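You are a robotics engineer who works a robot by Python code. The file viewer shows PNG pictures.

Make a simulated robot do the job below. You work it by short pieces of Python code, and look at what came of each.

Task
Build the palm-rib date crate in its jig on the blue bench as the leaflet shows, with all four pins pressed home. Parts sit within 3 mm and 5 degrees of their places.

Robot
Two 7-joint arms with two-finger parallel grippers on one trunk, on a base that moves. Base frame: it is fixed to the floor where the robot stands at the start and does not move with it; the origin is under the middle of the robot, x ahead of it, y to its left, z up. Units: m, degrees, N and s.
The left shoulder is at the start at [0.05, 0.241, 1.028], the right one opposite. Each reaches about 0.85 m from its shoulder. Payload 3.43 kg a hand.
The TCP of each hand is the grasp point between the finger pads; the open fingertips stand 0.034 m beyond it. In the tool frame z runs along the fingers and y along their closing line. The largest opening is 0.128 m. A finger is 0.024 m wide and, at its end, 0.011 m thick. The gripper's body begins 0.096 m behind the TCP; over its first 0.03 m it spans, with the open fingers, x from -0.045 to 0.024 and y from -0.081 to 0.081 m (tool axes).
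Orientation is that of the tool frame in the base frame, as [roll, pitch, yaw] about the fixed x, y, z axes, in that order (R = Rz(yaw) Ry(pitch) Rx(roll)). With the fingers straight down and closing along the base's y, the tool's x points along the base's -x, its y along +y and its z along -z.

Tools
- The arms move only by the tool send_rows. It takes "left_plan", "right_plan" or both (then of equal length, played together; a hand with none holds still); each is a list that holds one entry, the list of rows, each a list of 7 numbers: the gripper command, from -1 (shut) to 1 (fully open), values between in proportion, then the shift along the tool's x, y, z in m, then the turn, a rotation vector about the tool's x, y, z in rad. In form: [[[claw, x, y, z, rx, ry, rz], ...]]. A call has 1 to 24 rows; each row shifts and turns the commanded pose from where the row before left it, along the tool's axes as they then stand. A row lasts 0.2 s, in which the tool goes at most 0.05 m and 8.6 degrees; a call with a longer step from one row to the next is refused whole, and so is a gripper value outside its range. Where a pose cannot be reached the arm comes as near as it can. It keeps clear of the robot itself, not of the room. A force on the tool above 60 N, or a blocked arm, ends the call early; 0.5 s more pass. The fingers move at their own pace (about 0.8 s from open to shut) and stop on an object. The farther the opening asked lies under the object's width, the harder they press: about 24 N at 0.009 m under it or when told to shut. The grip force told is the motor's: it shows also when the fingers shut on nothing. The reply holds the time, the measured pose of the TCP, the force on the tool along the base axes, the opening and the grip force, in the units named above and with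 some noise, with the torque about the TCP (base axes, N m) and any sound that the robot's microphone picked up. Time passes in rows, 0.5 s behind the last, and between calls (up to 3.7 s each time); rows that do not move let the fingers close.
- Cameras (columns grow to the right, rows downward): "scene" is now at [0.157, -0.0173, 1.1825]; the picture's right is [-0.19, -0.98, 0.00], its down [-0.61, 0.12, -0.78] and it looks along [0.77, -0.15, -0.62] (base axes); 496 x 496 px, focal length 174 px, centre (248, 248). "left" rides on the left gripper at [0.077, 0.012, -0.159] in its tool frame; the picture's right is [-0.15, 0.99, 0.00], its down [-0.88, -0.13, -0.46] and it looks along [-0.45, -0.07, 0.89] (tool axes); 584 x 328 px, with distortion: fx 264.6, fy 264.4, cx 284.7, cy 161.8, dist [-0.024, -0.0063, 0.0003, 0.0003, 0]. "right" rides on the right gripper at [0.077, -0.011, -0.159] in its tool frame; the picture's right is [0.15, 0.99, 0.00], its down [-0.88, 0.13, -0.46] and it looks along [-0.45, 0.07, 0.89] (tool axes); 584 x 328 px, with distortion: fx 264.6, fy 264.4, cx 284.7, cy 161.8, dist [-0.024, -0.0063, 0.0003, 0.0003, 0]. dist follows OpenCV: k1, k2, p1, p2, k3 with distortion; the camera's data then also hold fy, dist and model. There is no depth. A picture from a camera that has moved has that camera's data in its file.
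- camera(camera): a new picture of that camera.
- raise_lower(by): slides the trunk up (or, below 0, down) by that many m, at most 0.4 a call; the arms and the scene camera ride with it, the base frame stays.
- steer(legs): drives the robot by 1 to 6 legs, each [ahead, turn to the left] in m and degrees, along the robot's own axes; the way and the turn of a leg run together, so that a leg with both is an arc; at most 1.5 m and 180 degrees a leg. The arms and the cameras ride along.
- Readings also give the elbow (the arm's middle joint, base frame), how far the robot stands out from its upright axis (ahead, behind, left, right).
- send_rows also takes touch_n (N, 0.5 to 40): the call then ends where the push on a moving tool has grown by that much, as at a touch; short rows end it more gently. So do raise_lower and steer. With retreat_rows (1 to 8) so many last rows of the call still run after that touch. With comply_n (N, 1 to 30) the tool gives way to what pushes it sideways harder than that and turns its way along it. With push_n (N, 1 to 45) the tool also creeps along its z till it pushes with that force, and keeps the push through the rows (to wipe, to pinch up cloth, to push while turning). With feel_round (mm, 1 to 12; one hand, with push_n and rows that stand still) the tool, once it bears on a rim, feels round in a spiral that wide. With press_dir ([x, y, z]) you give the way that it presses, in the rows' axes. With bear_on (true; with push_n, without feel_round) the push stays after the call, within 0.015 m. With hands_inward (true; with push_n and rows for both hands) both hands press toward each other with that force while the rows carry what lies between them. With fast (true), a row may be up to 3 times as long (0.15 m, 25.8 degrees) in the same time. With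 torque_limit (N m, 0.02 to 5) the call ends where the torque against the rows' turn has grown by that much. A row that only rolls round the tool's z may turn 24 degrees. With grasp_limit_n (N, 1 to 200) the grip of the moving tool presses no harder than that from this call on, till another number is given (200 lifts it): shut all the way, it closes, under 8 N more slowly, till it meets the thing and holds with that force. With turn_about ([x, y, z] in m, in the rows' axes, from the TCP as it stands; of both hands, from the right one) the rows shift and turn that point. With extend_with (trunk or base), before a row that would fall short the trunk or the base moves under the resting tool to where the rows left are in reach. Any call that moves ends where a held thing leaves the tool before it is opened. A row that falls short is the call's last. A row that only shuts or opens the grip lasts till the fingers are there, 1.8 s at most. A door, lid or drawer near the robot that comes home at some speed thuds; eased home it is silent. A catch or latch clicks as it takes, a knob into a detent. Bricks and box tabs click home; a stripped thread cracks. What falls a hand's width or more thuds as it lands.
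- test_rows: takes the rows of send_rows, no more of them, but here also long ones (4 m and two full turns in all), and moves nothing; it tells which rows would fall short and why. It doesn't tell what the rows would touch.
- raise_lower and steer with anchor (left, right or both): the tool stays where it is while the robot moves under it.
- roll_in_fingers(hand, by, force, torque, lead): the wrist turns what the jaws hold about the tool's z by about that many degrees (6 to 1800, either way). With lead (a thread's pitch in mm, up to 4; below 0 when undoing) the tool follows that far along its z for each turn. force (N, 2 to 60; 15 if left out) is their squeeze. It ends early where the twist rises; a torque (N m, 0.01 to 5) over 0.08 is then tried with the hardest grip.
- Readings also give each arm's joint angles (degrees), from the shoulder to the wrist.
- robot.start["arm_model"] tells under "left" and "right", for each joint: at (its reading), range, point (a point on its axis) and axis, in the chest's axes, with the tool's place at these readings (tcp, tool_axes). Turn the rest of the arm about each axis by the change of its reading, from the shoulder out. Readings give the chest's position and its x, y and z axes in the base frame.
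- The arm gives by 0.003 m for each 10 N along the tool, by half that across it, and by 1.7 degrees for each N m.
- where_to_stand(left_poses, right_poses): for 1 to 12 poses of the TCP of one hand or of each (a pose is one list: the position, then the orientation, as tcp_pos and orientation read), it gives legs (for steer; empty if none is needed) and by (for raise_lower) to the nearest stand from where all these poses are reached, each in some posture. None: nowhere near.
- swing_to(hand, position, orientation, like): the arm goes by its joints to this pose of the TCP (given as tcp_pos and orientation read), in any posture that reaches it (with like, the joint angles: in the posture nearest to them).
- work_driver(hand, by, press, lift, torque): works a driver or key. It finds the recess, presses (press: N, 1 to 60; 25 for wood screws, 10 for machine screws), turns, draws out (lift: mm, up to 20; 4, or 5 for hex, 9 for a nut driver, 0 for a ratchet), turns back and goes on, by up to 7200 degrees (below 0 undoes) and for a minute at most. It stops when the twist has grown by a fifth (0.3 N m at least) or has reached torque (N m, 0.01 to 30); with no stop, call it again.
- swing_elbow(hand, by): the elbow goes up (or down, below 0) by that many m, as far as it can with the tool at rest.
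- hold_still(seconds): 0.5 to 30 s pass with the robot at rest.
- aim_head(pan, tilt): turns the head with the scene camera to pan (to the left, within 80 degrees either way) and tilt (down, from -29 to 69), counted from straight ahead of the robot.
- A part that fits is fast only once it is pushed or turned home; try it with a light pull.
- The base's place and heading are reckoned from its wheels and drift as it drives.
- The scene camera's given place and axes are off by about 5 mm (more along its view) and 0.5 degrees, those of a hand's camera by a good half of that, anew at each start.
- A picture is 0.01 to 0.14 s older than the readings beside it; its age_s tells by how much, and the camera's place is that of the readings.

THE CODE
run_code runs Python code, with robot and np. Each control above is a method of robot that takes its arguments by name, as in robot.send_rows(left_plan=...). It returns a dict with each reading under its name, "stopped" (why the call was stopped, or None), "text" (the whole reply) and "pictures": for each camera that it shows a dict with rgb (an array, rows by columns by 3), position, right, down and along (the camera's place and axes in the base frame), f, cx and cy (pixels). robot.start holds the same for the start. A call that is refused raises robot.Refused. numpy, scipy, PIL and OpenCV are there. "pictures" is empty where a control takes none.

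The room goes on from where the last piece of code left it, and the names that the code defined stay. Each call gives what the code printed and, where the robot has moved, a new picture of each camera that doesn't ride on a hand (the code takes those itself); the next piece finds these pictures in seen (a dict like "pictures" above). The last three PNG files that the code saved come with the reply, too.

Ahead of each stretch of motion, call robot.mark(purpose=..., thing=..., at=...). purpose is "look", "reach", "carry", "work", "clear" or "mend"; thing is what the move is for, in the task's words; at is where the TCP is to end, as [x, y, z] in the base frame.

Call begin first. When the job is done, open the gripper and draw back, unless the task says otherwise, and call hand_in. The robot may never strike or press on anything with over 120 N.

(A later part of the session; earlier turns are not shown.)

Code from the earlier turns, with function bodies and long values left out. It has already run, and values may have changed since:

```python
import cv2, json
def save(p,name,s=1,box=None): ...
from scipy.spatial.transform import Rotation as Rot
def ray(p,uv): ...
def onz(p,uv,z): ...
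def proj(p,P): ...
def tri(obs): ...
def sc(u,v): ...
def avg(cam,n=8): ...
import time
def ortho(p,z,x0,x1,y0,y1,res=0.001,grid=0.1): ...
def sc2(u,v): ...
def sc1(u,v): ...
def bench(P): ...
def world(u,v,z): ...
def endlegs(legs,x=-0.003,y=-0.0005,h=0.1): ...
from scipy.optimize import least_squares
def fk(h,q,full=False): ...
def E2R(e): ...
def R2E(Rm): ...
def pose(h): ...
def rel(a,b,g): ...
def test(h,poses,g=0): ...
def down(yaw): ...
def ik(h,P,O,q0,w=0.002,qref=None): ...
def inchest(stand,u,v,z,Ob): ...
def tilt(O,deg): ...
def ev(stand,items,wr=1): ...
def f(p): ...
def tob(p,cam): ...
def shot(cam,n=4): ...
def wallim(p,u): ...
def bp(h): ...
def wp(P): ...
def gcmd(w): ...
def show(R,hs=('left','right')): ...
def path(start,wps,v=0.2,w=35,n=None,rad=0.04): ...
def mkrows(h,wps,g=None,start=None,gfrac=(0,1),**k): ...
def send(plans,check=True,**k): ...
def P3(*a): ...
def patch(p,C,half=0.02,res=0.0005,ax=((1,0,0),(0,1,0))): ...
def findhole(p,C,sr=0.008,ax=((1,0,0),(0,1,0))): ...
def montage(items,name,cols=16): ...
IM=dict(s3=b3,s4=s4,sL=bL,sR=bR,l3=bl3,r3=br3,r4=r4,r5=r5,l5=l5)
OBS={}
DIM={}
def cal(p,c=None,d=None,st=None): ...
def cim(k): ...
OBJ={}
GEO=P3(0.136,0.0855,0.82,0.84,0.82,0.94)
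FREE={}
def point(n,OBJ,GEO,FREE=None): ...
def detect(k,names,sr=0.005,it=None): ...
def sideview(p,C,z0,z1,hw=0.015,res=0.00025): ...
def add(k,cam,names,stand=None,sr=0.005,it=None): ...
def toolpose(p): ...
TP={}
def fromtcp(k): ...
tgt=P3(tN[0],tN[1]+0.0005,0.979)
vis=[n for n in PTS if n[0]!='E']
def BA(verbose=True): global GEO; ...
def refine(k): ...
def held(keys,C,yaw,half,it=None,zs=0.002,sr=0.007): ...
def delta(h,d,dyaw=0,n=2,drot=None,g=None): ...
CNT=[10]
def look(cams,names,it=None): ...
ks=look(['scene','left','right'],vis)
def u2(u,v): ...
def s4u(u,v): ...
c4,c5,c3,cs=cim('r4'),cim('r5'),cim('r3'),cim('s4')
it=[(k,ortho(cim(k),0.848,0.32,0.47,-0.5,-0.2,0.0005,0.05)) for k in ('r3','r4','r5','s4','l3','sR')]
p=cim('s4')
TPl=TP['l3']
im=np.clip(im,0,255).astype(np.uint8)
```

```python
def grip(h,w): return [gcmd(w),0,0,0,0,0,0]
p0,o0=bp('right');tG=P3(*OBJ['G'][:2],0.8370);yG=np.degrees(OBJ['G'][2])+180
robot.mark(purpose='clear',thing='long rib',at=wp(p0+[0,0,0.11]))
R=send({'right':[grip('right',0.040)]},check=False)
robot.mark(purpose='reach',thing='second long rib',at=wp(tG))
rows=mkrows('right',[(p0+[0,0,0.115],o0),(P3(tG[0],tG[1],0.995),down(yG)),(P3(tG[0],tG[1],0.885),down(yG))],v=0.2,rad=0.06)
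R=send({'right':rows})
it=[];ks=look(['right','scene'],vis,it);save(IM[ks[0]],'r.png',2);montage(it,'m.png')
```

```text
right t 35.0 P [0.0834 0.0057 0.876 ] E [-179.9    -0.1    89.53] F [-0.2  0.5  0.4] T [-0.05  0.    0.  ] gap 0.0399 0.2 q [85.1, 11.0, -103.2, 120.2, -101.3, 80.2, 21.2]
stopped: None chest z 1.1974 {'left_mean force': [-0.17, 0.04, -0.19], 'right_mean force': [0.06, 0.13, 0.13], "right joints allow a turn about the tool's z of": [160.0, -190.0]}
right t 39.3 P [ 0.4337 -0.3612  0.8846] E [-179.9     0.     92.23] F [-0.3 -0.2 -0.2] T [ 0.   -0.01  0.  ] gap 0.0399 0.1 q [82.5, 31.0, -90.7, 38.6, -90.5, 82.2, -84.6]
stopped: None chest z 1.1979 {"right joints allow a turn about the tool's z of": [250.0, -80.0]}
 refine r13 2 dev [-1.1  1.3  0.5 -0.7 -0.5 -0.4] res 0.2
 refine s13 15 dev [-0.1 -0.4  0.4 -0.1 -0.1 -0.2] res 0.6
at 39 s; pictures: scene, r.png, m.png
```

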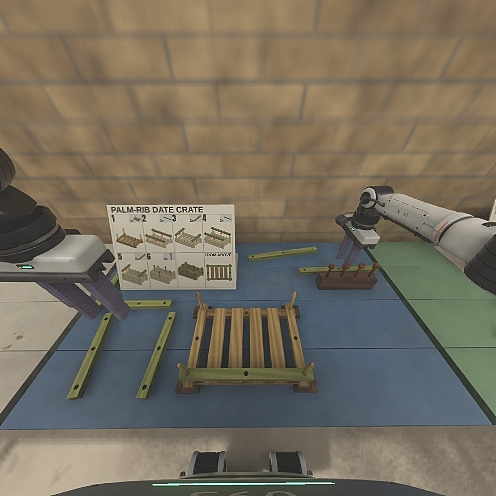

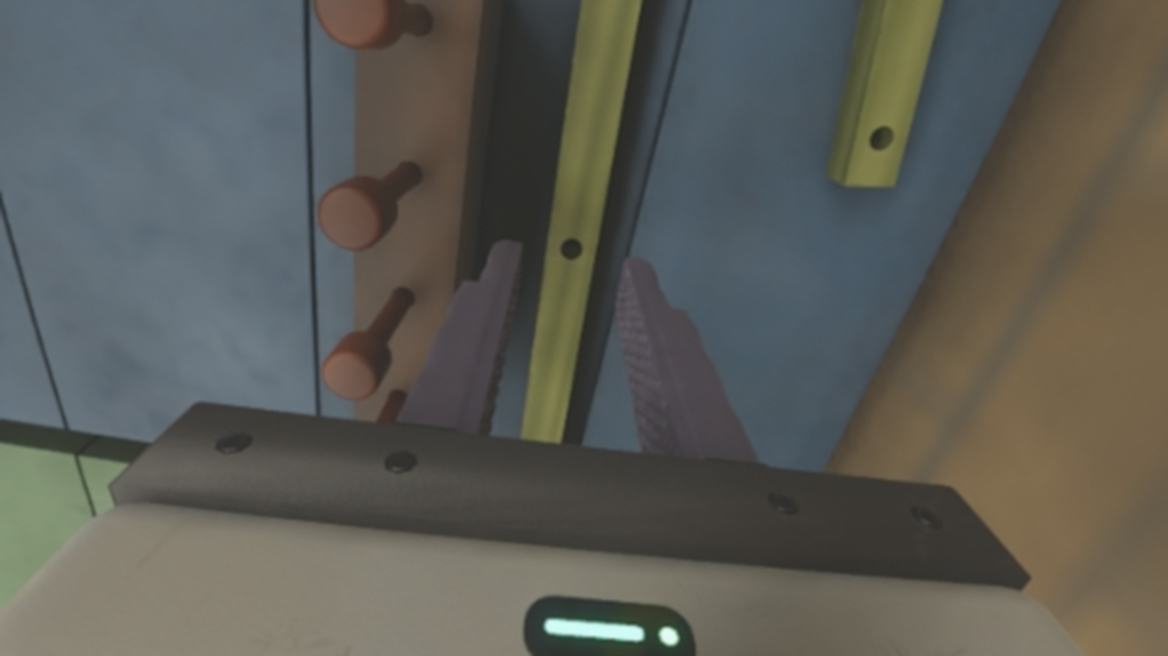

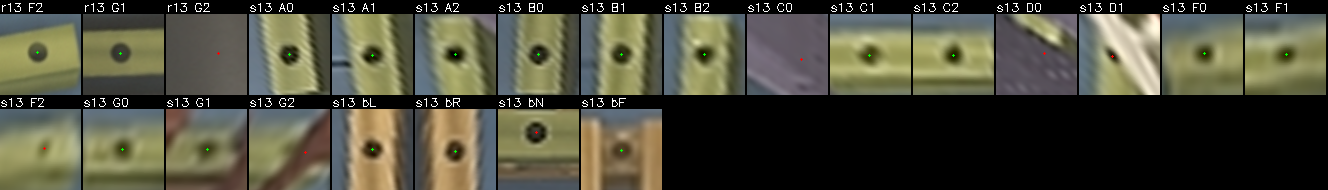

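```python
def tcp_est(k):
    q=cal(IM[k],np.zeros(9),DIM.get(k));s=1 if q['cam']=='left' else -1
    o=np.stack([q['right'],q['down'],q['along']],1)@E2R([-27.13,-0.05,90+8.45*s]).T
    return q['position']-o@(P3(0.079,0.0113,-0.158) if s==1 else P3(0.0768,-0.0118,-0.1585)),o
print(tcp_est(ks[0])[0])
R=send({'right':mkrows('right',[(P3(tG[0]-0.001,tG[1]-0.001,0.8365),down(yG))],v=0.08)+[[-1,0,0,0,0,0,0]]})
if R['right_finger_gap']>0.024: R=send({'right':[[-1,0,0,0,0,0,0]]*2})
assert 0.019<R['right_finger_gap']<0.024
vis=[n for n in vis if n[0]!='G' and n!='bN']
ks=look(['right'],vis);kG=ks[0];p0,o0=bp('right');hx=held(ks,p0-[0,0,0.018],yG,0.135,zs=0.0003);off=hx[:3]-p0;print(off)
tF=point('bF',OBJ,GEO);tgt=P3(tF[0]-off[0],tF[1]-off[1],0.978)
robot.mark(purpose='carry',thing='second long rib',at=wp([tgt[0],tgt[1],0.876]))
R=send({'right':mkrows('right',[(p0+[0,0,0.165],o0),(P3(tgt[0]+0.012,tgt[1]-0.03,0.997),down(90.1)),(tgt,down(89.9))],v=0.18,rad=0.05)})
it=[];ks=look(['scene','left','right'],vis)
p,o=bp('right');hx=held(ks,p+off,90,0.135,it);print('target',tF)
save(IM[ks[1]],'l.png',2);save(IM[ks[2]],'r.png',2);montage(it,'m.png')
```

```text
[ 0.4347 -0.361   0.8846]
right t 41.3 P [ 0.4355 -0.3589  0.8396] E [179.7    0.    91.83] F [-1.1  0.   0.8] T [-0.02 -0.   -0.02] gap 0.0216 23.8 q [78.0, 28.1, -90.6, 33.3, -90.6, 77.3, -86.6]
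stopped: None chest z 1.1979 {"right joints allow a turn about the tool's z of": [260.0, -80.0]}
 refine r14 1 dev [ 0.2 -0.6 -0.3  0.2  0.1 -0.1] res 0.1
Traceback (most recent call last):
  File "code30", line 11, in <module>
    ks=look(['right'],vis);kG=ks[0];p0,o0=bp('right');hx=held(ks,p0-[0,0,0.018],yG,0.135,zs=0.0003);off=hx[:3]-p0;print(off)
                                                         ~~~~^^^^^^^^^^^^^^^^^^^^^^^^^^^^^^^^^^^^^^
  File "code25", line 56, in held
    s=least_squares(f,x0,x_scale=0.001);sd=np.sqrt(np.diag(np.linalg.inv(s.jac.T@s.jac)))
  File "code25", line 55, in f
    P=pts(x);return np.r_[np.concatenate([(proj(p,P[i])[0]-uv)/0.25 for p,i,uv,k in ob]),(x-x0)/[0.01,0.01,zs,0.02,0.01]]
                          ~~~~~~~~~~~~~~^^^^^^^^^^^^^^^^^^^^^^^^^^^^^^^^^^^^^^^^^^^^^^^^
ValueError: need at least one array to concatenate
at 41 s; pictures: scene
```

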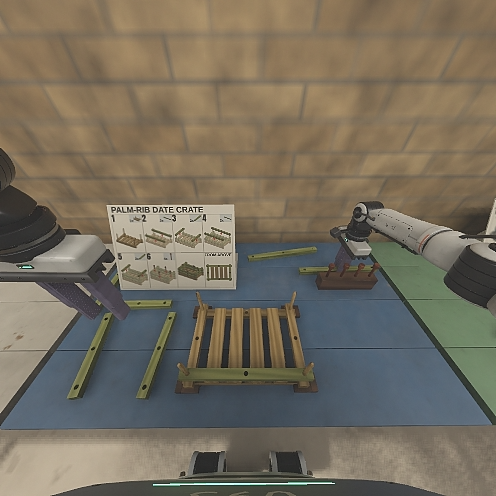

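```python
save(IM[kG],'r.png',2);print(tcp_est(kG)[0],R['text'])
r=findhole(cim(kG),P3(*OBJ['G'][:2],0.8184),0.007);print({k:v for k,v in r.items() if k!='vis'});save(r['vis'],'m.png',4)
```

```text
[ 0.4359 -0.3589  0.8379] t: 41.3
left_tcp_pos: [0.6885, 0.0037, 1.06]
left_orientation: [-180.0, 0.1, 169.3]
left_force: [-0.1, 0.4, -0.1]
left_wrist_torque: [0.03, 0.03, 0.03]
left_finger_gap: 0.0462
left_gripper_force: 0.1
left_joint angles: [120.0, 66.4, -102.1, 129.5, 108.7, -94.4, 61.3]
left_elbow: [0.5755, 0.282, 1.2666]
right_tcp_pos: [0.8724, -0.6587, 0.8396]
right_orientation: [179.7, 0.0, 82.4]
right_force: [-1.1, 0.2, 0.8]
right_wrist_torque: [-0.02, 0.0, -0.02]
right_finger_gap: 0.0216
right_gripper_force: 23.8
right_joint angles: [78.0, 28.1, -90.6, 33.3, -90.6, 77.3, -86.6]
right_elbow: [0.5827, -0.6156, 1.1398]
right joints allow a turn about the tool's z of: [260.0, -80.0]
trunk travel left (down, up): [-0.369, 0.032]
robot x, y, heading: [0.3195, -0.1971, -9.6]
stands out: [0.687, 0.28, 0.58, 0.424]
chest position: [0.3193, -0.1994, 1.1979]
chest axes: [[0.9863, -0.1652, 0.0], [0.1652, 0.9863, 0.0], [0.0, 0.0, 1.0]]
head pan, tilt: [0.1, 42.1]
{'uv': array([284.3252, 146.3474]), 'P': array([ 0.4358, -0.36  ,  0.8184]), 'ok': np.False_, 'r': np.float64(4.98933653609551), 'con': np.float64(0.3884320385567658), 'rms': np.float64(0.13303614833300859)}
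at 41 s; pictures: r.png, m.png
```

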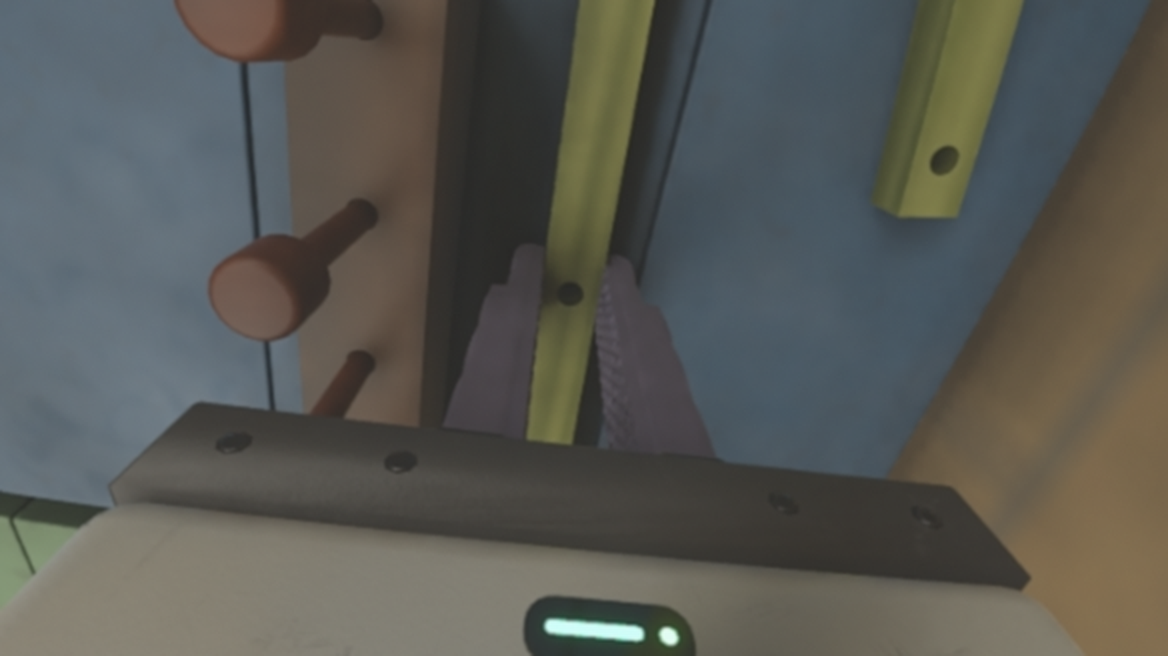

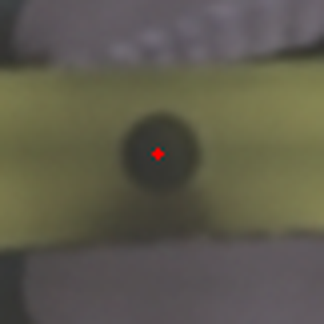

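```python
def held(keys,C,yaw,half,it=None,zs=0.0015,sr=0.007):
    def pts(x): return [x[:3]+i*half*np.array([np.cos(x[3]),np.sin(x[3]),x[4]]) for i in (-1,0,1)]
    x0=np.r_[C,np.radians(yaw),0];ob=[]
    for k in keys:
        p=cim(k)
        for i,X in enumerate(pts(x0)):
            r=findhole(p,X,sr)
            if r:
                if it is not None: it.append((k+' h%d'%i,r['vis']))
                if r['ok']: ob.append((p,i,r['uv'],k))
    if not ob: print('no holes');return x0
    sg=np.repeat([0.8 if i==1 else 0.25 for p,i,uv,k in ob],2)
    def f(x):
        P=pts(x);return np.r_[np.concatenate([(proj(p,P[i])[0]-uv) for p,i,uv,k in ob])/sg,(x-x0)/[0.01,0.01,zs,0.02,0.008]]
    s=least_squares(f,x0,x_scale=0.001);sd=np.sqrt(np.diag(np.linalg.inv(s.jac.T@s.jac)))
    print('held',s.x[:3],'yaw %.2f pitch %.2f'%tuple(np.degrees(s.x[3:])),'sd',(sd[:3]*1e3).round(1),np.degrees(sd[3:]).round(2),[(k,i) for p,i,uv,k in ob],'res px',(s.fun[:-5]*sg).round(1))
    return s.x
p0,o0=bp('right');off=P3(0,-0.0012,-0.020)
tF=point('bF',OBJ,GEO);tgt=P3(tF[0]-off[0]+0.001,tF[1]-off[1]+0.002,0.980)
robot.mark(purpose='carry',thing='second long rib',at=wp([tgt[0],tgt[1],0.878]))
R=send({'right':mkrows('right',[(p0+[0,0,0.165],o0),(P3(tgt[0]+0.012,tgt[1]-0.03,0.999),down(90.1)),(tgt,down(89.7))],v=0.18,rad=0.05)})
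it=[];ks=look(['scene','left','right'],vis)
p,o=bp('right');print(tcp_est(ks[2])[0]);hx=held(ks,p+off,90,0.135,it);print('target',tF)
save(IM[ks[1]],'l.png',2);save(IM[ks[2]],'r.png',2);montage(it,'m.png')
```

```text
right t 45.4 P [0.2512 0.0083 0.9809] E [-179.9    -0.1    89.73] F [ 0.3 -0.7 -0.2] T [-0.03 -0.05 -0.01] gap 0.0216 24.1 q [93.3, 11.7, -90.7, 89.7, -86.7, 90.0, -11.8]
stopped: None chest z 1.1981 {"right joints allow a turn about the tool's z of": [180.0, -160.0]}
 refine s15 13 dev [ 0.1 -0.5 -0.  -0.  -0.2 -0.2] res 0.5
 refine l15 13 dev [-0.  -0.5 -0.2  0.7 -0.7 -1.2] res 0.8
 refine r15 3 dev [-0.4  0.3  0.8 -0.4 -0.7 -0.8] res 0.6
[0.2533 0.0078 0.9799]
held [0.2523 0.0069 0.9606] yaw 90.03 pitch 0.08 sd [0.6 0.6 0.7] [0.3  0.35] [('s15', 0), ('s15', 2), ('l15', 0)] res px [-0. -0.  0.  0. -0. -0.]
target [0.2535 0.0043 0.8189]
at 45 s; pictures: scene, l.png, r.png, m.png
```

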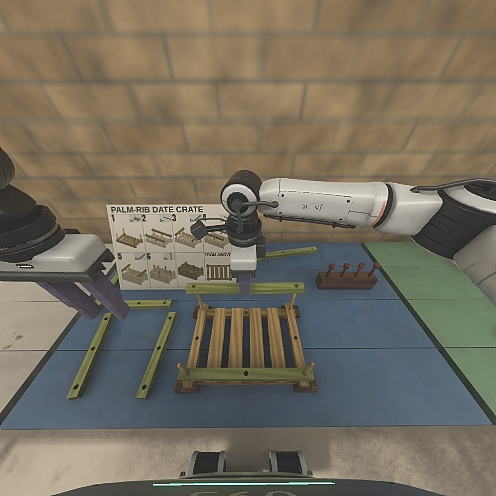

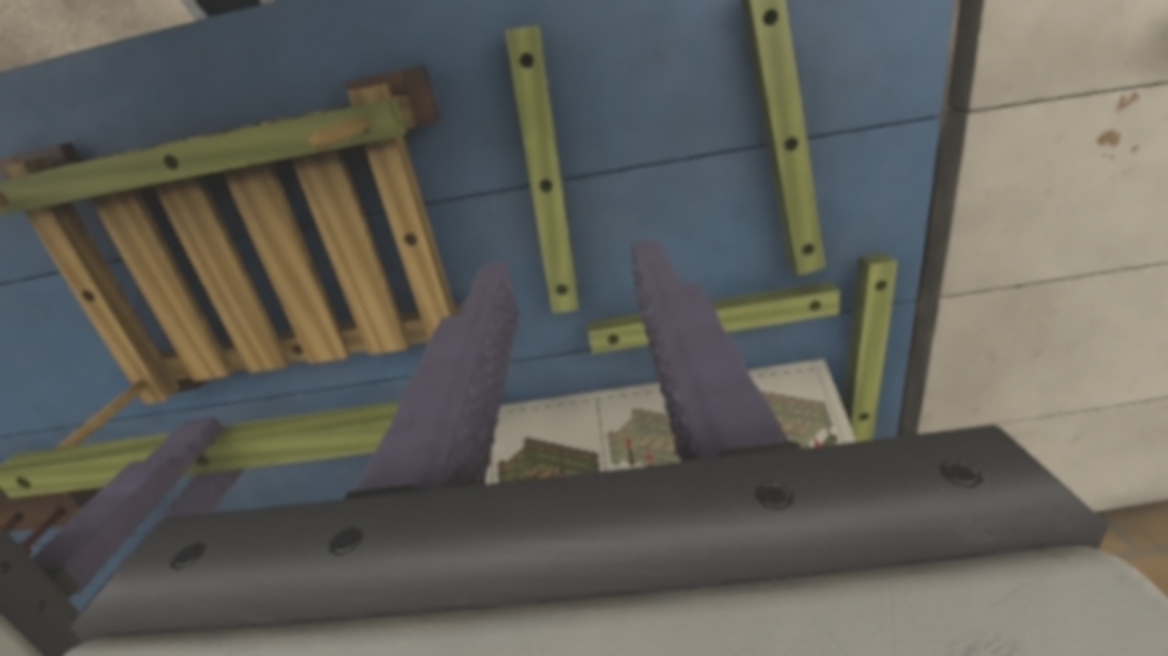

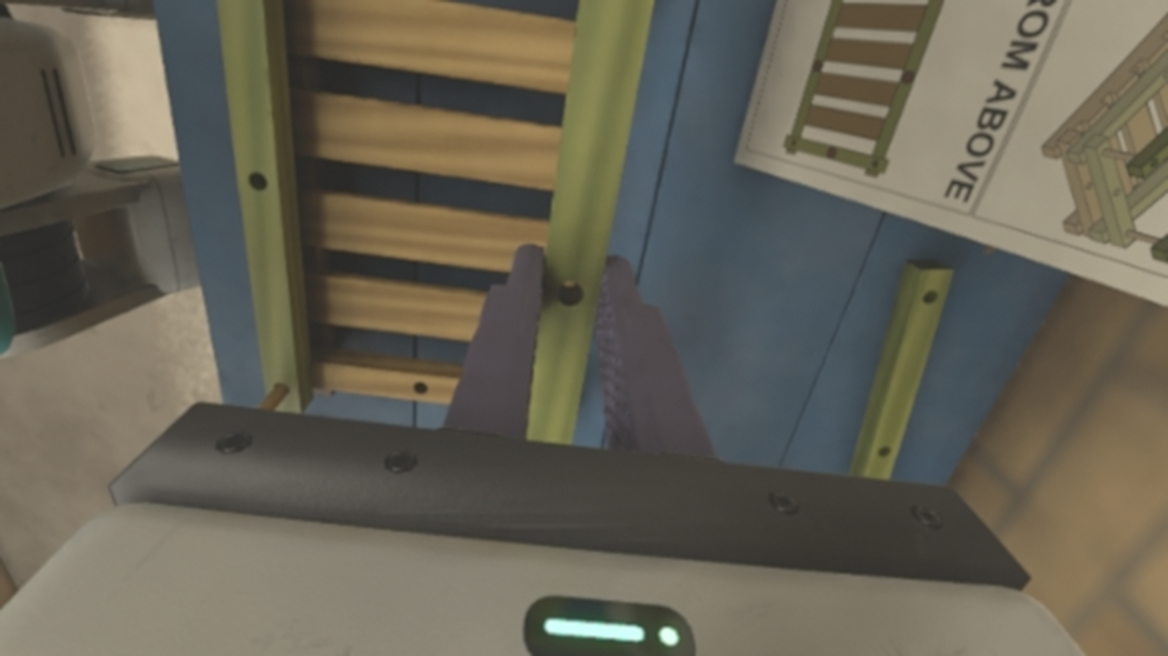

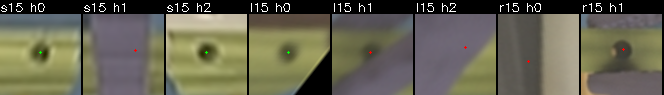

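```python
def thread(h,hx,tgt,tyaw,ztop,over=0.003,touch=6):
    p,o=bp(h);d=np.r_[tgt[:2]-hx[:2],0];dy=(tyaw-np.degrees(hx[3])+90)%180-90
    o1=Rot.from_euler('z',dy,degrees=True).as_matrix()@o
    z1=max(0,hx[2]-0.956);a=(p+d-[0,0,z1],o1);dz=hx[2]-ztop+over
    print('corr',d,round(dy,2),'down',dz)
    rows=mkrows(h,[a],n=2)+mkrows(h,[(p+d-[0,0,dz],o1)],start=a,n=min(22,int((dz-z1)/0.005)+1))
    return send({h:rows},touch_n=touch)
R=thread('right',hx,tF+[-0.0003,0,0],90.06,0.8586)
ks=look(['scene','left'],vis);save(IM[ks[1]],'l.png',2)
```

```text
corr [ 0.0009 -0.0026  0.    ] 0.03 down 0.10499211613088477
right t 50.7 P [0.2549 0.0035 0.8798] E [-179.8    -0.1    89.83] F [-0.5  0.1  0.7] T [-0.03 -0.01  0.06] gap 0.0216 23.6 q [84.0, 11.5, -97.4, 87.7, -95.5, 81.2, -12.9]
stopped: stopped in row 23 (right hand): the force on the tool changed by as much as was asked; the commanded pose now lies on the row's line, as far along as the tool got chest z 1.198 {"right joints allow a turn about the tool's z of": [200.0, -160.0], 'stopped in row 23 (right hand)': "the force on the tool changed by as much as was asked; the commanded pose now lies on the row's line, as far along as the tool got"}
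 refine s16 10 dev [-0.6  0.6  0.5  0.   0.1  0.5] res 0.7
 refine l16 12 dev [-0.4 -1.2  0.2  0.3 -0.4  0.1] res 0.7
at 51 s; pictures: scene, l.png
```

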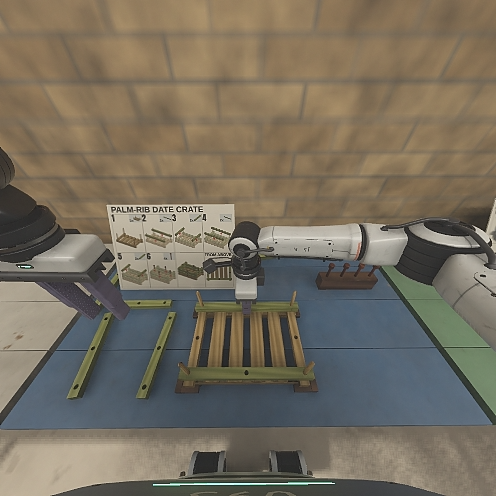

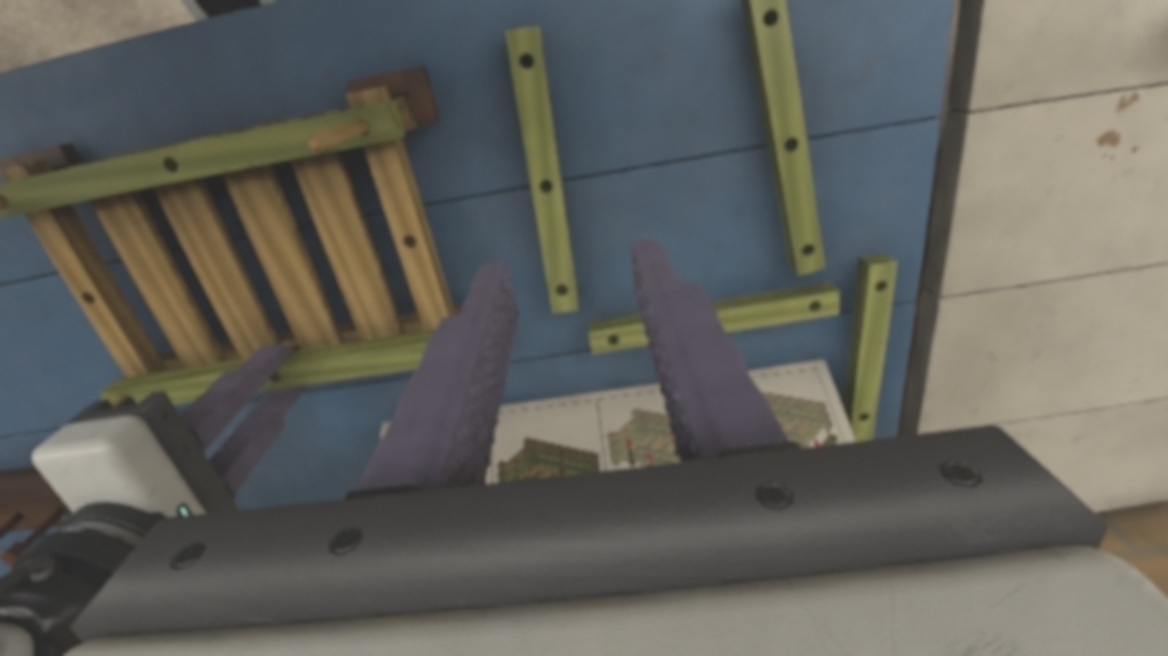

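```python
p0,o0=bp('right')
Ol=tilt(down(75),-60);print(Ol)
if Ol[1,2]<0: Ol=tilt(down(75),60)
W=P3(0.37,-0.36,1.12);tl=W+0.236*Ol[:,2];print(tl,Ol)
rows=mkrows('right',[(p0+[0,0,0.125],o0),(tl,Ol)],v=0.2,rad=0.06)
print(robot.test_rows(right_plan=[rows])['text'])
robot.mark(purpose='clear',thing='second long rib',at=wp(p0+[0,0,0.125]))
R=send({'right':[grip('right',0.040)]},check=False)
robot.mark(purpose='look',thing='short rib behind the leaflet',at=wp(tl))
R=send({'right':mkrows('right',[(p0+[0,0,0.125],o0),(tl,Ol)],v=0.2,rad=0.06)})
vis=[n for n in vis if n[0]!='b']
ks=look(['scene','left','right'],vis);save(IM[ks[2]],'r.png',2.4)
```

```text
[[ 0.1294  0.9659 -0.2241]
 [ 0.483  -0.2588 -0.8365]
 [-0.866   0.     -0.5   ]]
[ 0.4229 -0.1626  1.002 ] [[ 0.1294  0.9659  0.2241]
 [ 0.483  -0.2588  0.8365]
 [ 0.866   0.     -0.5   ]]
every row is in reach
right t 51.5 P [0.2549 0.0035 0.8798] E [-179.8    -0.1    89.83] F [-0.2 -0.   1.1] T [ 0.    0.   -0.05] gap 0.0397 0.0 q [84.0, 11.5, -97.4, 87.7, -95.5, 81.2, -12.9]
stopped: None chest z 1.1981 {'left_mean force': [0.14, -0.07, 0.09], 'right_mean force': [0.08, 0.03, 0.34], "right joints allow a turn about the tool's z of": [200.0, -160.0]}
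right t 54.7 P [ 0.4213 -0.1617  1.0034] E [179.3  -59.8   75.43] F [-0.6  0.3 -0.1] T [ 0.    0.03 -0.04] gap 0.0397 0.1 q [65.0, 44.6, -60.8, 69.6, -57.3, 62.5, -67.4]
stopped: None chest z 1.1981 {"right joints allow a turn about the tool's z of": [280.0, -110.0]}
 refine s17 11 dev [-0.3  0.1 -0.1  0.2  0.1  0.1] res 0.6
 refine l17 10 dev [-0.5 -0.8  0.2  0.6 -0.3 -0.4] res 0.4
 refine r17 6 dev [-0.9  1.9 -1.1 -1.3 -1.6  0.1] res 0.5
at 55 s; pictures: scene, r.png
```

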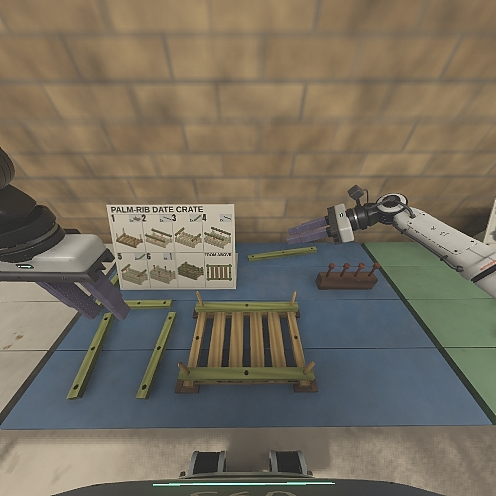

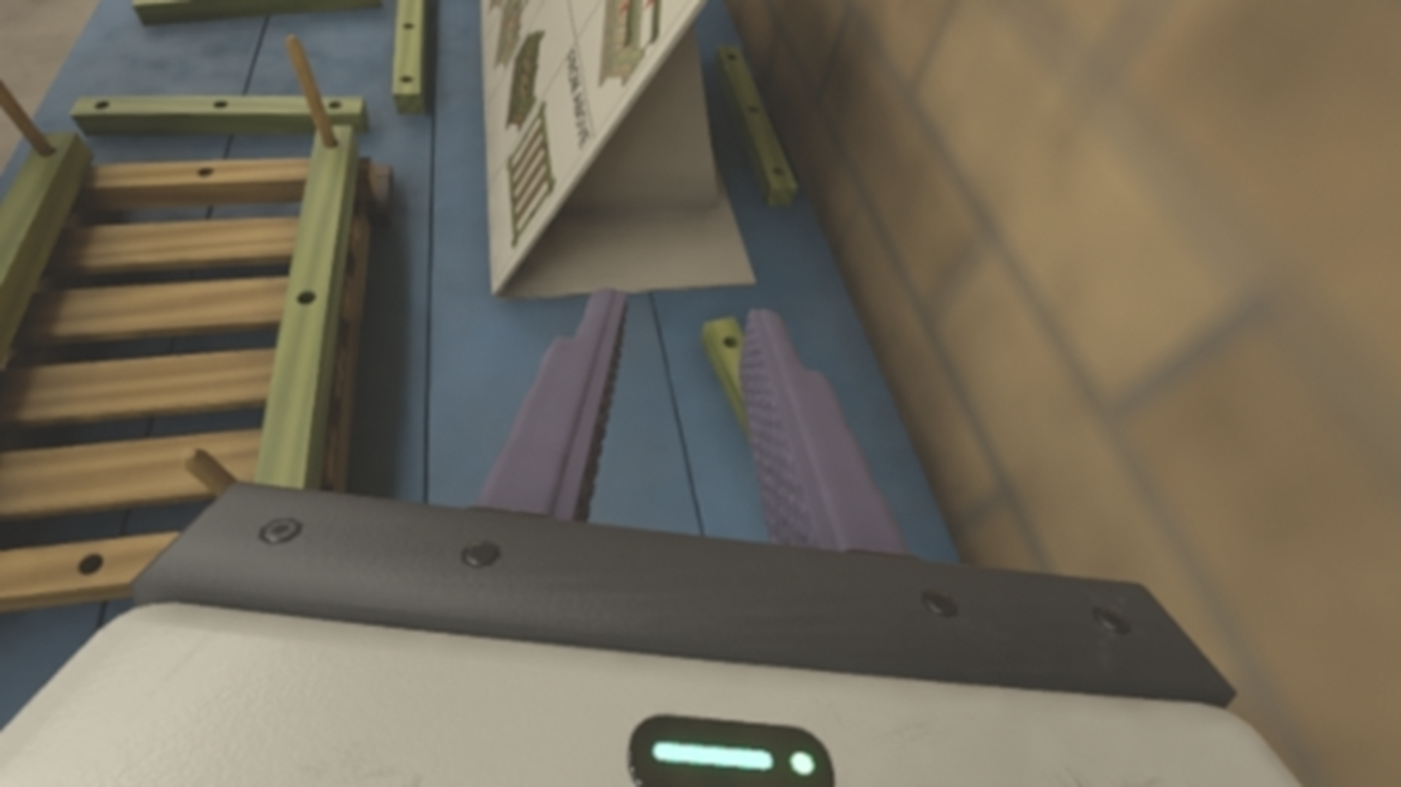

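```python
c=cim('r17')
def u24(u,v): return ((u+0.5)/2.4-0.5,(v+0.5)/2.4-0.5)
H=[onz(c,u24(*x),0.8184) for x in [(779,171),(753,109),(732,58)]];print(H)
for nm,x in dict(plateBR=(754,283),plateFR=(495,295),finback=(720,208),edge1=(955,560),edge2=(722,0)).items(): print(nm,onz(c,u24(*x),0.799))
d=H[2]-H[0];OBJ['H']=np.r_[H[1][:2],np.arctan2(d[1],d[0])]
detect('r17',['H0','H1','H2'])
# the crate has shifted in its jig: keep only its early sightings
for (k,n) in list(OBS):
    if n[0]=='b' and k[1:].isdigit() and int(k[1:])>=12: del OBS[k,n]
t=time.time();BA();print(time.time()-t)
save(ortho(cim('r17'),0.8184,0.3,0.68,-0.1,0.5,0.0005,0.05),'o.png')
```

```text
[array([0.5887, 0.149 , 0.8184]), array([0.5877, 0.2342, 0.8184]), array([0.5872, 0.316 , 0.8184])]
plateBR [0.5443 0.0448 0.799 ]
plateFR [0.3533 0.0477 0.799 ]
finback [0.5361 0.1278 0.799 ]
edge1 [ 0.6148 -0.1828  0.799 ]
edge2 [0.6151 0.4668 0.799 ]
rms px {'l0': (9, 0.12), 'l11': (13, 0.08), 'l12': (10, 0.05), 'l15': (10, 0.05), 'l16': (10, 0.06), 'l17': (10, 0.06), 'l2': (11, 0.08), 'l3': (16, 0.09), 'l5': (15, 0.12), 'l6': (14, 0.11), 'l7': (13, 0.06), 'r0': (4, 0.06), 'r11': (3, 0.05), 'r13': (2, 0.02), 'r14': (1, 0.01), 'r15': (2, 0.04), 'r17': (7, 0.06), 'r2': (7, 0.09), 'r3': (17, 0.08), 'r4': (5, 0.07), 'r5': (1, 0.02), 'r6': (1, 0.02), 'r7': (3, 0.04), 's1': (14, 0.19), 's11': (10, 0.05), 's12': (12, 0.07), 's13': (12, 0.07), 's15': (10, 0.04), 's16': (8, 0.04), 's17': (11, 0.09), 's2': (15, 0.13), 's3': (21, 0.12), 's4': (21, 0.1), 's7': (9, 0.05), 'sL': (13, 0.06), 'sR': (9, 0.14)}
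scene [ 3.7 -2.6  8.7] [0.01 0.16 0.27] [ 0.0001 -0.547  -0.2666]
left [-1.9 -2.  -0.5] [-0.21  0.01 -0.02] [ 0.0034 -0.746  -0.3335]
right [-0.1  1.9 -8. ] [0.12 0.16 0.11] [0.0009 0.0108 0.1232]
{'A': (array([0.1516, 0.4245]), 9.81), 'B': (array([0.1515, 0.2445]), -2.09), 'C': (array([0.2881, 0.3616]), -89.0), 'D': (array([0.4121, 0.4972]), -1.13), 'E': (array([ 0.1483, -0.3323]), -88.85), 'F': (array([ 0.5299, -0.1552]), -79.75), 'G': (array([ 0.4354, -0.3602]), -87.99), 'b': (array([0.1689, 0.0043]), 0.05), 'H': (array([0.5885, 0.2338]), 90.51)}
GEO [0.1351 0.0849 0.8201 0.8403 0.8206 0.933 ] [   0.1    0.1    0.9    0.9    0.9 1000. ] stands {1: array([0., 0., 0.]), 0: array([0.0037, 0.0001, 0.0089])}
{}
pose dev {'l0': 0.9, 'l11': 0.4, 'l12': 0.5, 'l15': 0.4, 'l16': 0.5, 'l17': 0.4, 'l2': 1.9, 'l3': 0.6, 'l5': 1.2, 'l6': 1.3, 'l7': 0.5, 'r0': 0.2, 'r11': 1.1, 'r13': 1.2, 'r14': 0.4, 'r15': 0.6, 'r17': 1.0, 'r2': 0.5, 'r3': 0.9, 'r4': 0.8, 'r5': 0.7, 'r6': 1.2, 'r7': 0.3, 's1': 0.3, 's11': 0.3, 's12': 0.1, 's13': 0.3, 's15': 0.2, 's16': 0.1, 's17': 0.3, 's2': 0.4, 's3': 0.2, 's4': 0.2, 's7': 0.3, 'sL': 1.0, 'sR': 0.4}
3.6165027618408203
at 55 s; pictures: o.png
```

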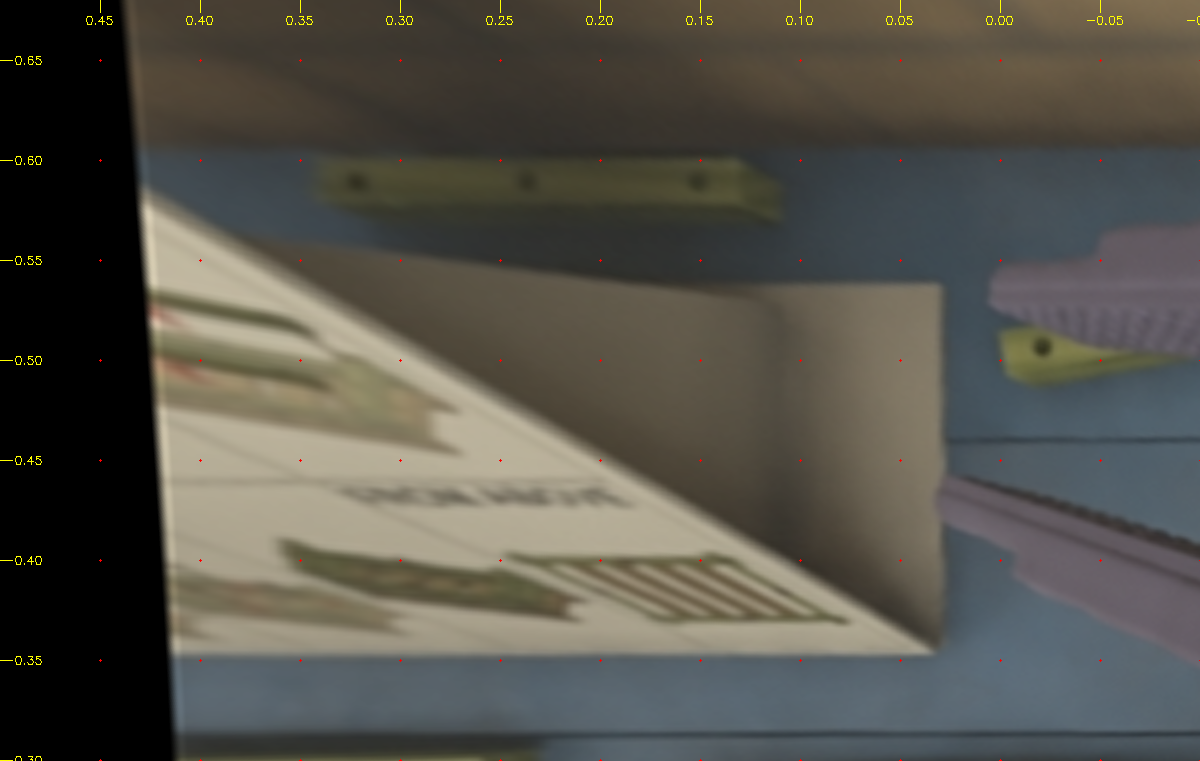

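```python
GEO[5]=0.9347
def postobs(p,C,z0,z1):
    d=C[:2]-p['position'][:2];dist=np.linalg.norm(d);d/=dist;l=np.array([d[1],-d[0],0])
    s=np.arange(-0.009,0.00901,0.00025);S,Z=np.meshgrid(s,np.linspace(z1,z0,30))
    P=np.r_[C[:2],0]+S.reshape(-1,1)*l+Z.reshape(-1,1)*np.array([0,0,1]);uv=proj(p,P).astype(np.float32)
    H,W=p['rgb'].shape[:2]
    if ((P-p['position'])@p['along']).min()<0.05 or uv.min()<1 or uv[:,0].max()>W-2 or uv[:,1].max()>H-2: return None
    im=cv2.remap(p['rgb'].astype(np.float32),uv[:,0].reshape(S.shape),uv[:,1].reshape(S.shape),cv2.INTER_CUBIC)
    g=(im[...,0]-im[...,1]).mean(0);lum=(im[...,0]+im[...,1]).mean(0);g=g/lum*100
    def f(x): return x[1]+x[2]/(1+np.exp((np.abs(s*1e3-x[0])-x[3])/x[4]))-g
    r=least_squares(f,[0,g.min(),np.ptp(g),4,0.5],bounds=([-5,-99,0,2,0.15],[5,99,99,7,1.5]))
    x=r.x;rms=np.sqrt(np.mean(r.fun**2))/max(x[2],1e-3);ok=x[2]>5 and rms<0.13 and 3<x[3]<5.2
    v=np.clip(im*1.4,0,255).astype(np.uint8);v[12:18,int(round((x[0]+9)*4))]=(0,255,0) if ok else (255,0,0)
    return dict(l=l[:2],c=l[:2]@C[:2]+x[0]*1e-3,ok=ok,vis=cv2.resize(v,None,fx=1.5,fy=2),w=x[3])
def crate(keys,z0,holes=(),it=None,z1=0.926):
    po=[];ho=[]
    for k in keys:
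        p=cim(k)
        for n in ('bNL','bNR','bFL','bFR'):
            r=postobs(p,point(n,{'b':CR},GEO),z0,z1)
            if r:
                if it is not None: it.append((k+' '+n,r['vis']))
                if r['ok']: po.append((k,n,r))
        for n in holes:
            r=findhole(p,point(n,{'b':CR},GEO),0.004)
            if r and r['ok']: ho.append((k,n,r['P']))
    def f(x):
        return np.r_[[(r['l']@point(n,{'b':x},GEO)[:2]-r['c'])/0.0004 for k,n,r in po],np.ravel([(point(n,{'b':x},GEO)-P)[:2]/0.0004 for k,n,P in ho]),(x-CR)/[0.002,0.002,0.01]]
    s=least_squares(f,CR,x_scale=1e-3,loss='soft_l1');sd=np.sqrt(np.diag(np.linalg.inv(s.jac.T@s.jac)))
    print('crate',s.x[:2],round(np.degrees(s.x[2]),2),'sd',(sd*1e3).round(1),[k+n for k,n,r in po+ho],'res mm',(s.fun[:-3]*0.4).round(1))
    return s.x
CR=OBJ['b'].copy()
it=[];crate(['s4','l5','r3'],0.90);crate(ks,0.90,it=it);CR=crate(ks,0.90,('bL','bR'));montage(it,'m.png',10)
for k in ks:
    for n in ('bN','bF'):
        X=point(n,{'b':CR},GEO);X[2]=0.8603;r=findhole(cim(k),X,0.004)
        if r and r['ok']: print(k,n,r['P']-X)
```

```text
crate [0.1692 0.0043] 0.07 sd [0.4 0.5 3.6] ['s4bNL', 's4bNR', 's4bFL', 'r3bNL'] res mm [ 0.1  0.1 -0.2  0.1]
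crate [0.1695 0.0038] -0.19 sd [0.4 0.4 3.2] ['s17bNL', 's17bNR', 's17bFL', 'l17bNL', 'r17bFL'] res mm [ 0.  -0.  -0.  -0.2 -0.2]
crate [0.1697 0.0036] -0.05 sd [0.2 0.2 1.2] ['s17bNL', 's17bNR', 's17bFL', 'l17bNL', 'r17bFL', 's17bL', 's17bR', 'l17bL', 'l17bR', 'r17bL', 'r17bR'] res mm [ 0.2 -0.2 -0.1  0.  -0.3  0.  -0.1  0.3 -0.   0.1 -0.3 -0.1 -0.5  0.
  0.4 -0.3  0.9]
s17 bN [0.     0.0005 0.    ]
s17 bF [ 0.0009 -0.0005  0.    ]
l17 bN [0.0001 0.0007 0.    ]
l17 bF [ 0.0005 -0.0003  0.    ]
r17 bF [ 0.001 -0.001  0.   ]
at 55 s; pictures: m.png
```

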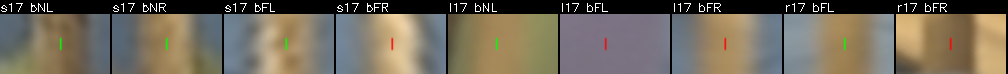

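```python
tB=P3(*OBJ['B'][:2],0.8375);yB=np.degrees(OBJ['B'][2])+180
robot.mark(purpose='reach',thing='short rib',at=wp(tB))
R=send({'left':mkrows('left',[(tB+[0,0,0.07],down(yB)),(tB,down(yB))],v=0.14)})
vis=[n for n in vis if n[0]!='B']+['H0','H1','H2']
k=look(['left'],vis)[0];print(tcp_est(k)[0]);it=[];hx=held([k],P3(*tB[:2],0.8201),yB,0.085,it,zs=0.0003);save(IM[k],'l.png',2)
```

```text
left t 57.2 P [0.152  0.2454 0.8364] E [179.8    0.1  177.73] F [-0.1  0.2 -0.6] T [-0.   -0.03  0.02] gap 0.0462 0.1 q [92.3, 58.0, -119.4, 126.0, 73.8, -67.4, 68.8]
stopped: None chest z 1.196 {"left joints allow a turn about the tool's z of": [240.0, -100.0]}
 refine l18 2 dev [ 0.2 -0.2  1.5  0.5 -0.6 -0.2] res 0.6
[0.1535 0.2455 0.8371]
held [0.151  0.2443 0.8201] yaw 177.91 pitch 0.01 sd [0.1 0.5 0.3] [0.38 0.46] [('l18', 1), ('l18', 2)] res px [-0.1 -0.5  0.   0. ]
at 57 s; pictures: scene, l.png
```

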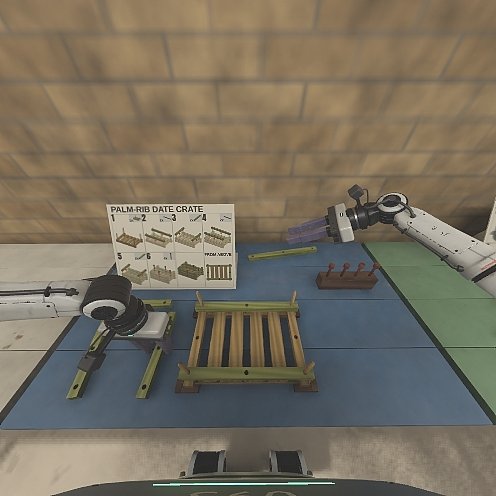

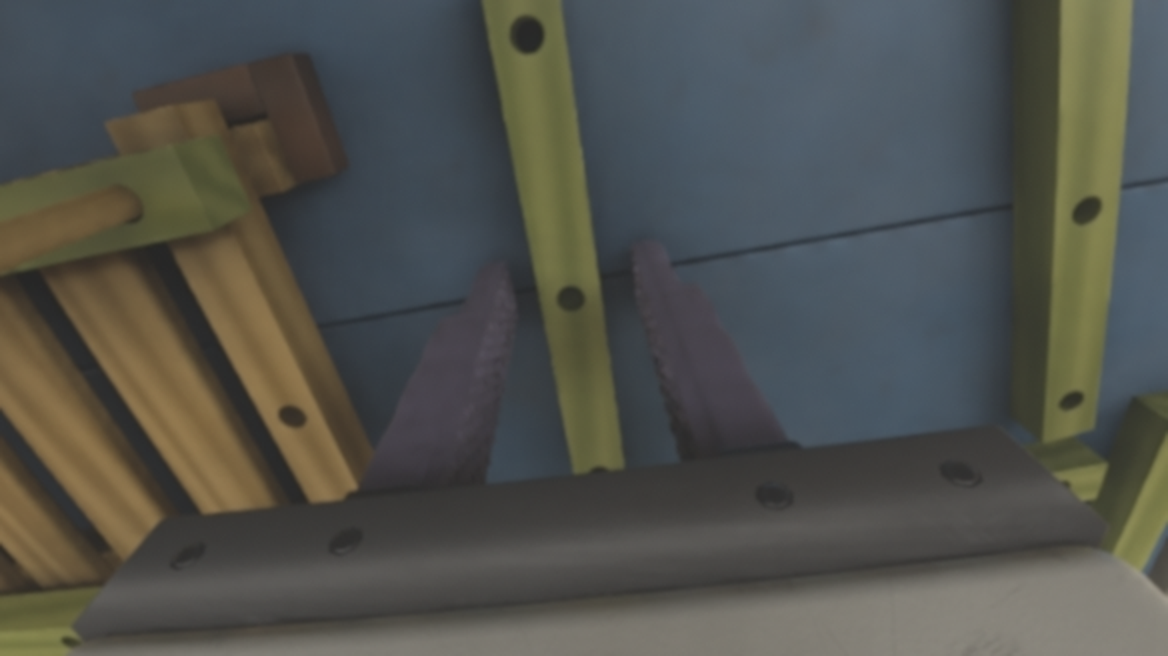

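```python
def cp(n,z=None):
    X=point(n,{'b':CR},GEO)
    if z: X[2]=z
    return X
FREE['xN1']=cp('bN',0.8603)+[0,0.0006,0];FREE['xF1']=cp('bF',0.8603)+[0.0008,-0.0005,0];FREE['xL0']=cp('bL');FREE['xR0']=cp('bR')
R=send({'left':[[-1,0,0,0,0,0,0]]},check=False);assert 0.019<R['left_finger_gap']<0.024
p0,o0=bp('left');off=P3(-0.0015,0,-0.017)
tR=cp('bR');tgt=P3(tR[0]-off[0],tR[1],0.978)
robot.mark(purpose='carry',thing='short rib',at=wp([tgt[0],tgt[1],0.897]))
R=send({'left':mkrows('left',[(p0+[0,0,0.16],o0),(P3(tgt[0],tgt[1]+0.03,0.997),down(180)),(tgt,down(180))],v=0.18,rad=0.05)})
it=[];ks=look(['scene','left','right'],vis+list(FREE))
p,o=bp('left');print(tcp_est(ks[1])[0]);hx=held(ks,p+off,180,0.085,it);print('target',tR)
save(IM[ks[1]],'l.png',2);save(IM[ks[2]],'r.png',2);montage(it,'m.png')
```

```text
left t 57.9 P [0.1522 0.2455 0.8365] E [179.8    0.1  177.73] F [-0.4  0.4 -0.6] T [ 0.02 -0.02  0.01] gap 0.0215 23.6 q [92.3, 58.0, -119.4, 126.0, 73.8, -67.4, 68.7]
stopped: None chest z 1.196 {'left_mean force': [0.01, 0.02, 0.39], 'right_mean force': [0.16, 0.05, -0.28], "left joints allow a turn about the tool's z of": [240.0, -100.0]}
left t 61.9 P [ 0.1704 -0.1316  0.9784] E [-179.8     0.   -179.67] F [ 0.1  0.  -1. ] T [-0.01  0.02  0.02] gap 0.0215 24.0 q [103.3, -11.3, -99.8, 82.2, 104.9, -79.6, 91.4]
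stopped: None chest z 1.1979 {"left joints allow a turn about the tool's z of": [260.0, -80.0]}
 refine s19 13 dev [-0.3  0.1  0.3  0.1  0.2  0.3] res 0.6
 refine l19 2 dev [-1.7  1.5  0.  -0.7 -0.8  0.4] res 0.5
 refine r19 7 dev [-0.9 -1.7 -1.2 -0.6 -0.6  0.8] res 0.7
[ 0.1728 -0.1325  0.9801]
held [ 0.1708 -0.1328  0.9621] yaw 180.29 pitch -0.03 sd [0.4 0.4 0.5] [0.21 0.45] [('s19', 2), ('r19', 0)] res px [-0.  0.  0.  0.]
target [ 0.1696 -0.1315  0.8403]
at 62 s; pictures: scene, l.png, r.png, m.png
```

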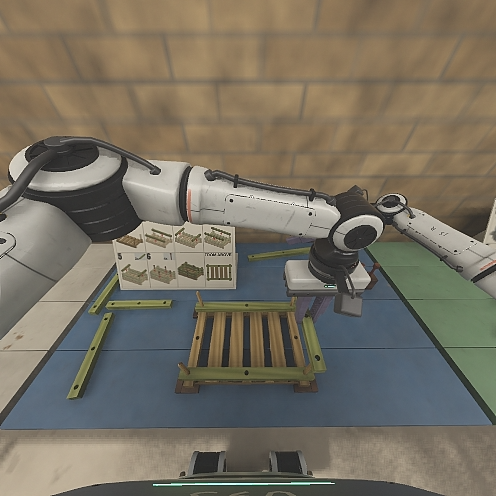

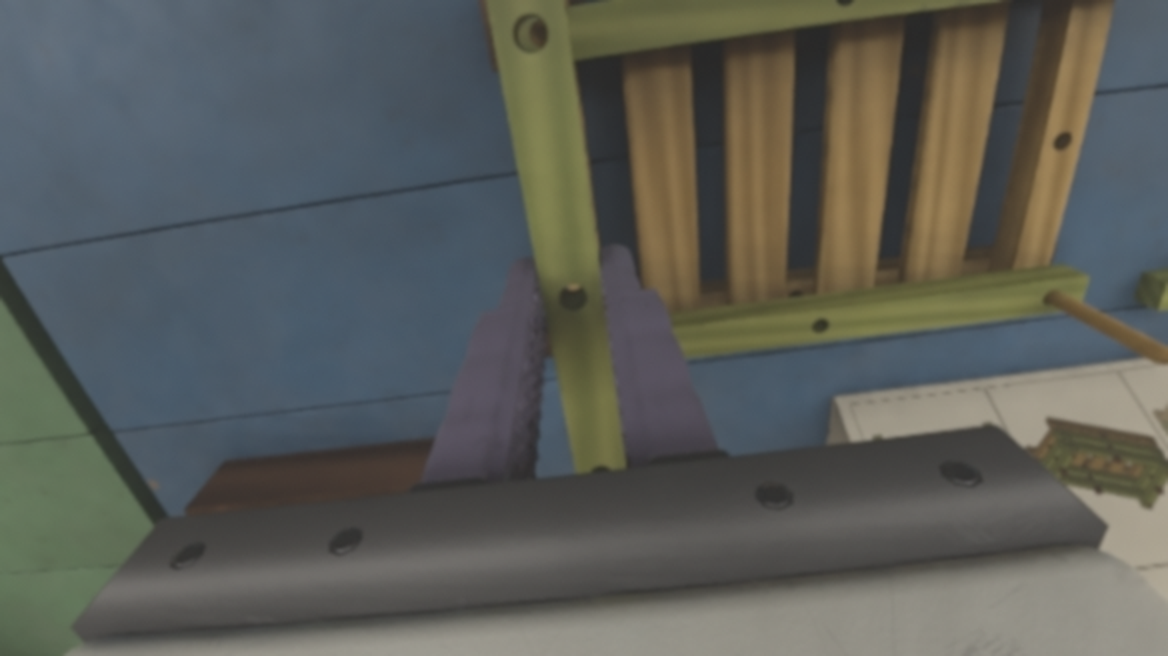

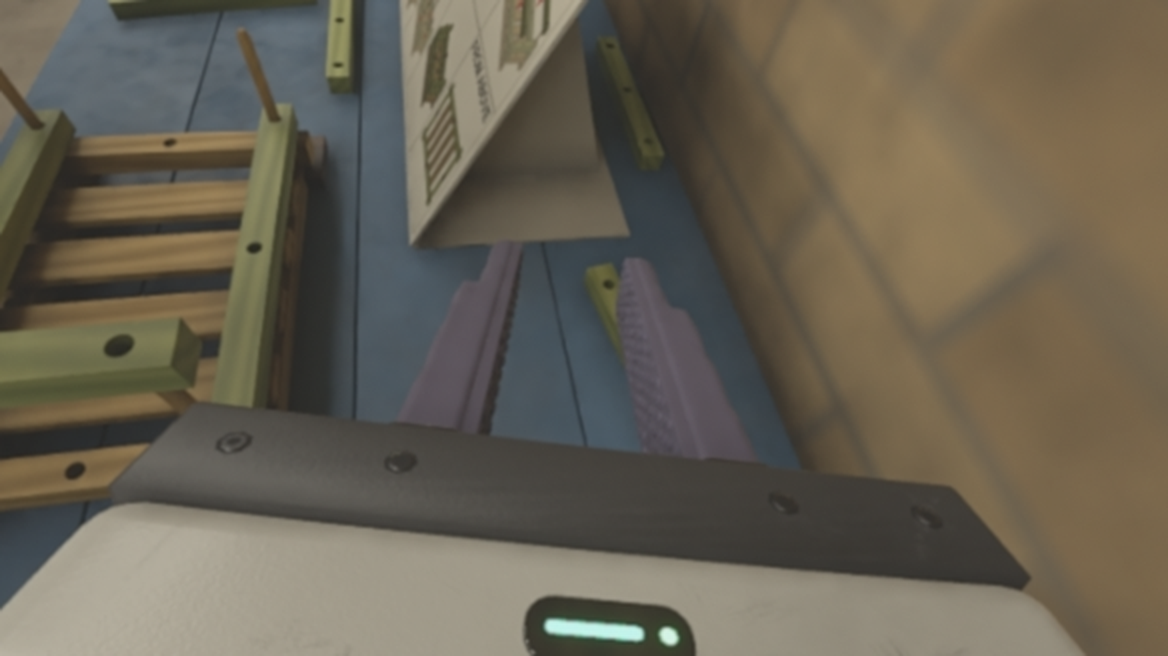

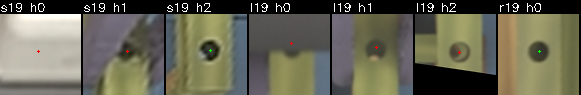

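```python
def thread(h,hx,tgt,tyaw,ztop,over=0.003,touch=6):
    p,o=bp(h);d=np.r_[tgt[:2]-hx[:2],0];dy=(tyaw-np.degrees(hx[3])+90)%180-90
    Rz=Rot.from_euler('z',dy,degrees=True).as_matrix();o1=Rz@o
    d=d+(Rz@(p-hx[:3])-(p-hx[:3]))
    z1=max(0,hx[2]-0.9585);a=(p+d-[0,0,z1],o1);dz=hx[2]-ztop+over
    print('corr',d,round(dy,2),'down',dz)
    rows=mkrows(h,[a],n=2)+mkrows(h,[(p+d-[0,0,dz],o1)],start=a,n=min(22,int((dz-z1)/0.005)+1))
    return send({h:rows},touch_n=touch)
R=thread('left',hx,tR,179.95,0.8803)
ks=look(['scene','left','right'],vis+list(FREE));print(tcp_est(ks[1])[0]);save(IM[ks[1]],'l.png',2);save(IM[ks[2]],'r.png',2)
```

```text
corr [-0.0012  0.0014  0.    ] -0.34 down 0.08480810054335342
left t 66.1 P [ 0.1712 -0.1293  0.8983] E [179.9    0.   179.83] F [0.8 1.3 2. ] T [ 0.07 -0.05  0.03] gap 0.0215 23.8 q [95.7, -13.0, -107.7, 81.3, 98.7, -72.4, 92.0]
stopped: None chest z 1.1978 {"left joints allow a turn about the tool's z of": [260.0, -80.0]}
 refine s20 10 dev [ 1.2 -0.5 -1.2 -0.1  0.3  0.6] res 0.7
 refine l20 1 dev [-2.3  0.7  1.3 -0.2 -1.5  0.4] res 0.3
 refine r20 6 dev [-0.6 -0.1 -1.8  0.4 -0.5 -0.4] res 0.9
[ 0.1724 -0.132   0.8976]
at 66 s; pictures: scene, l.png, r.png
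```

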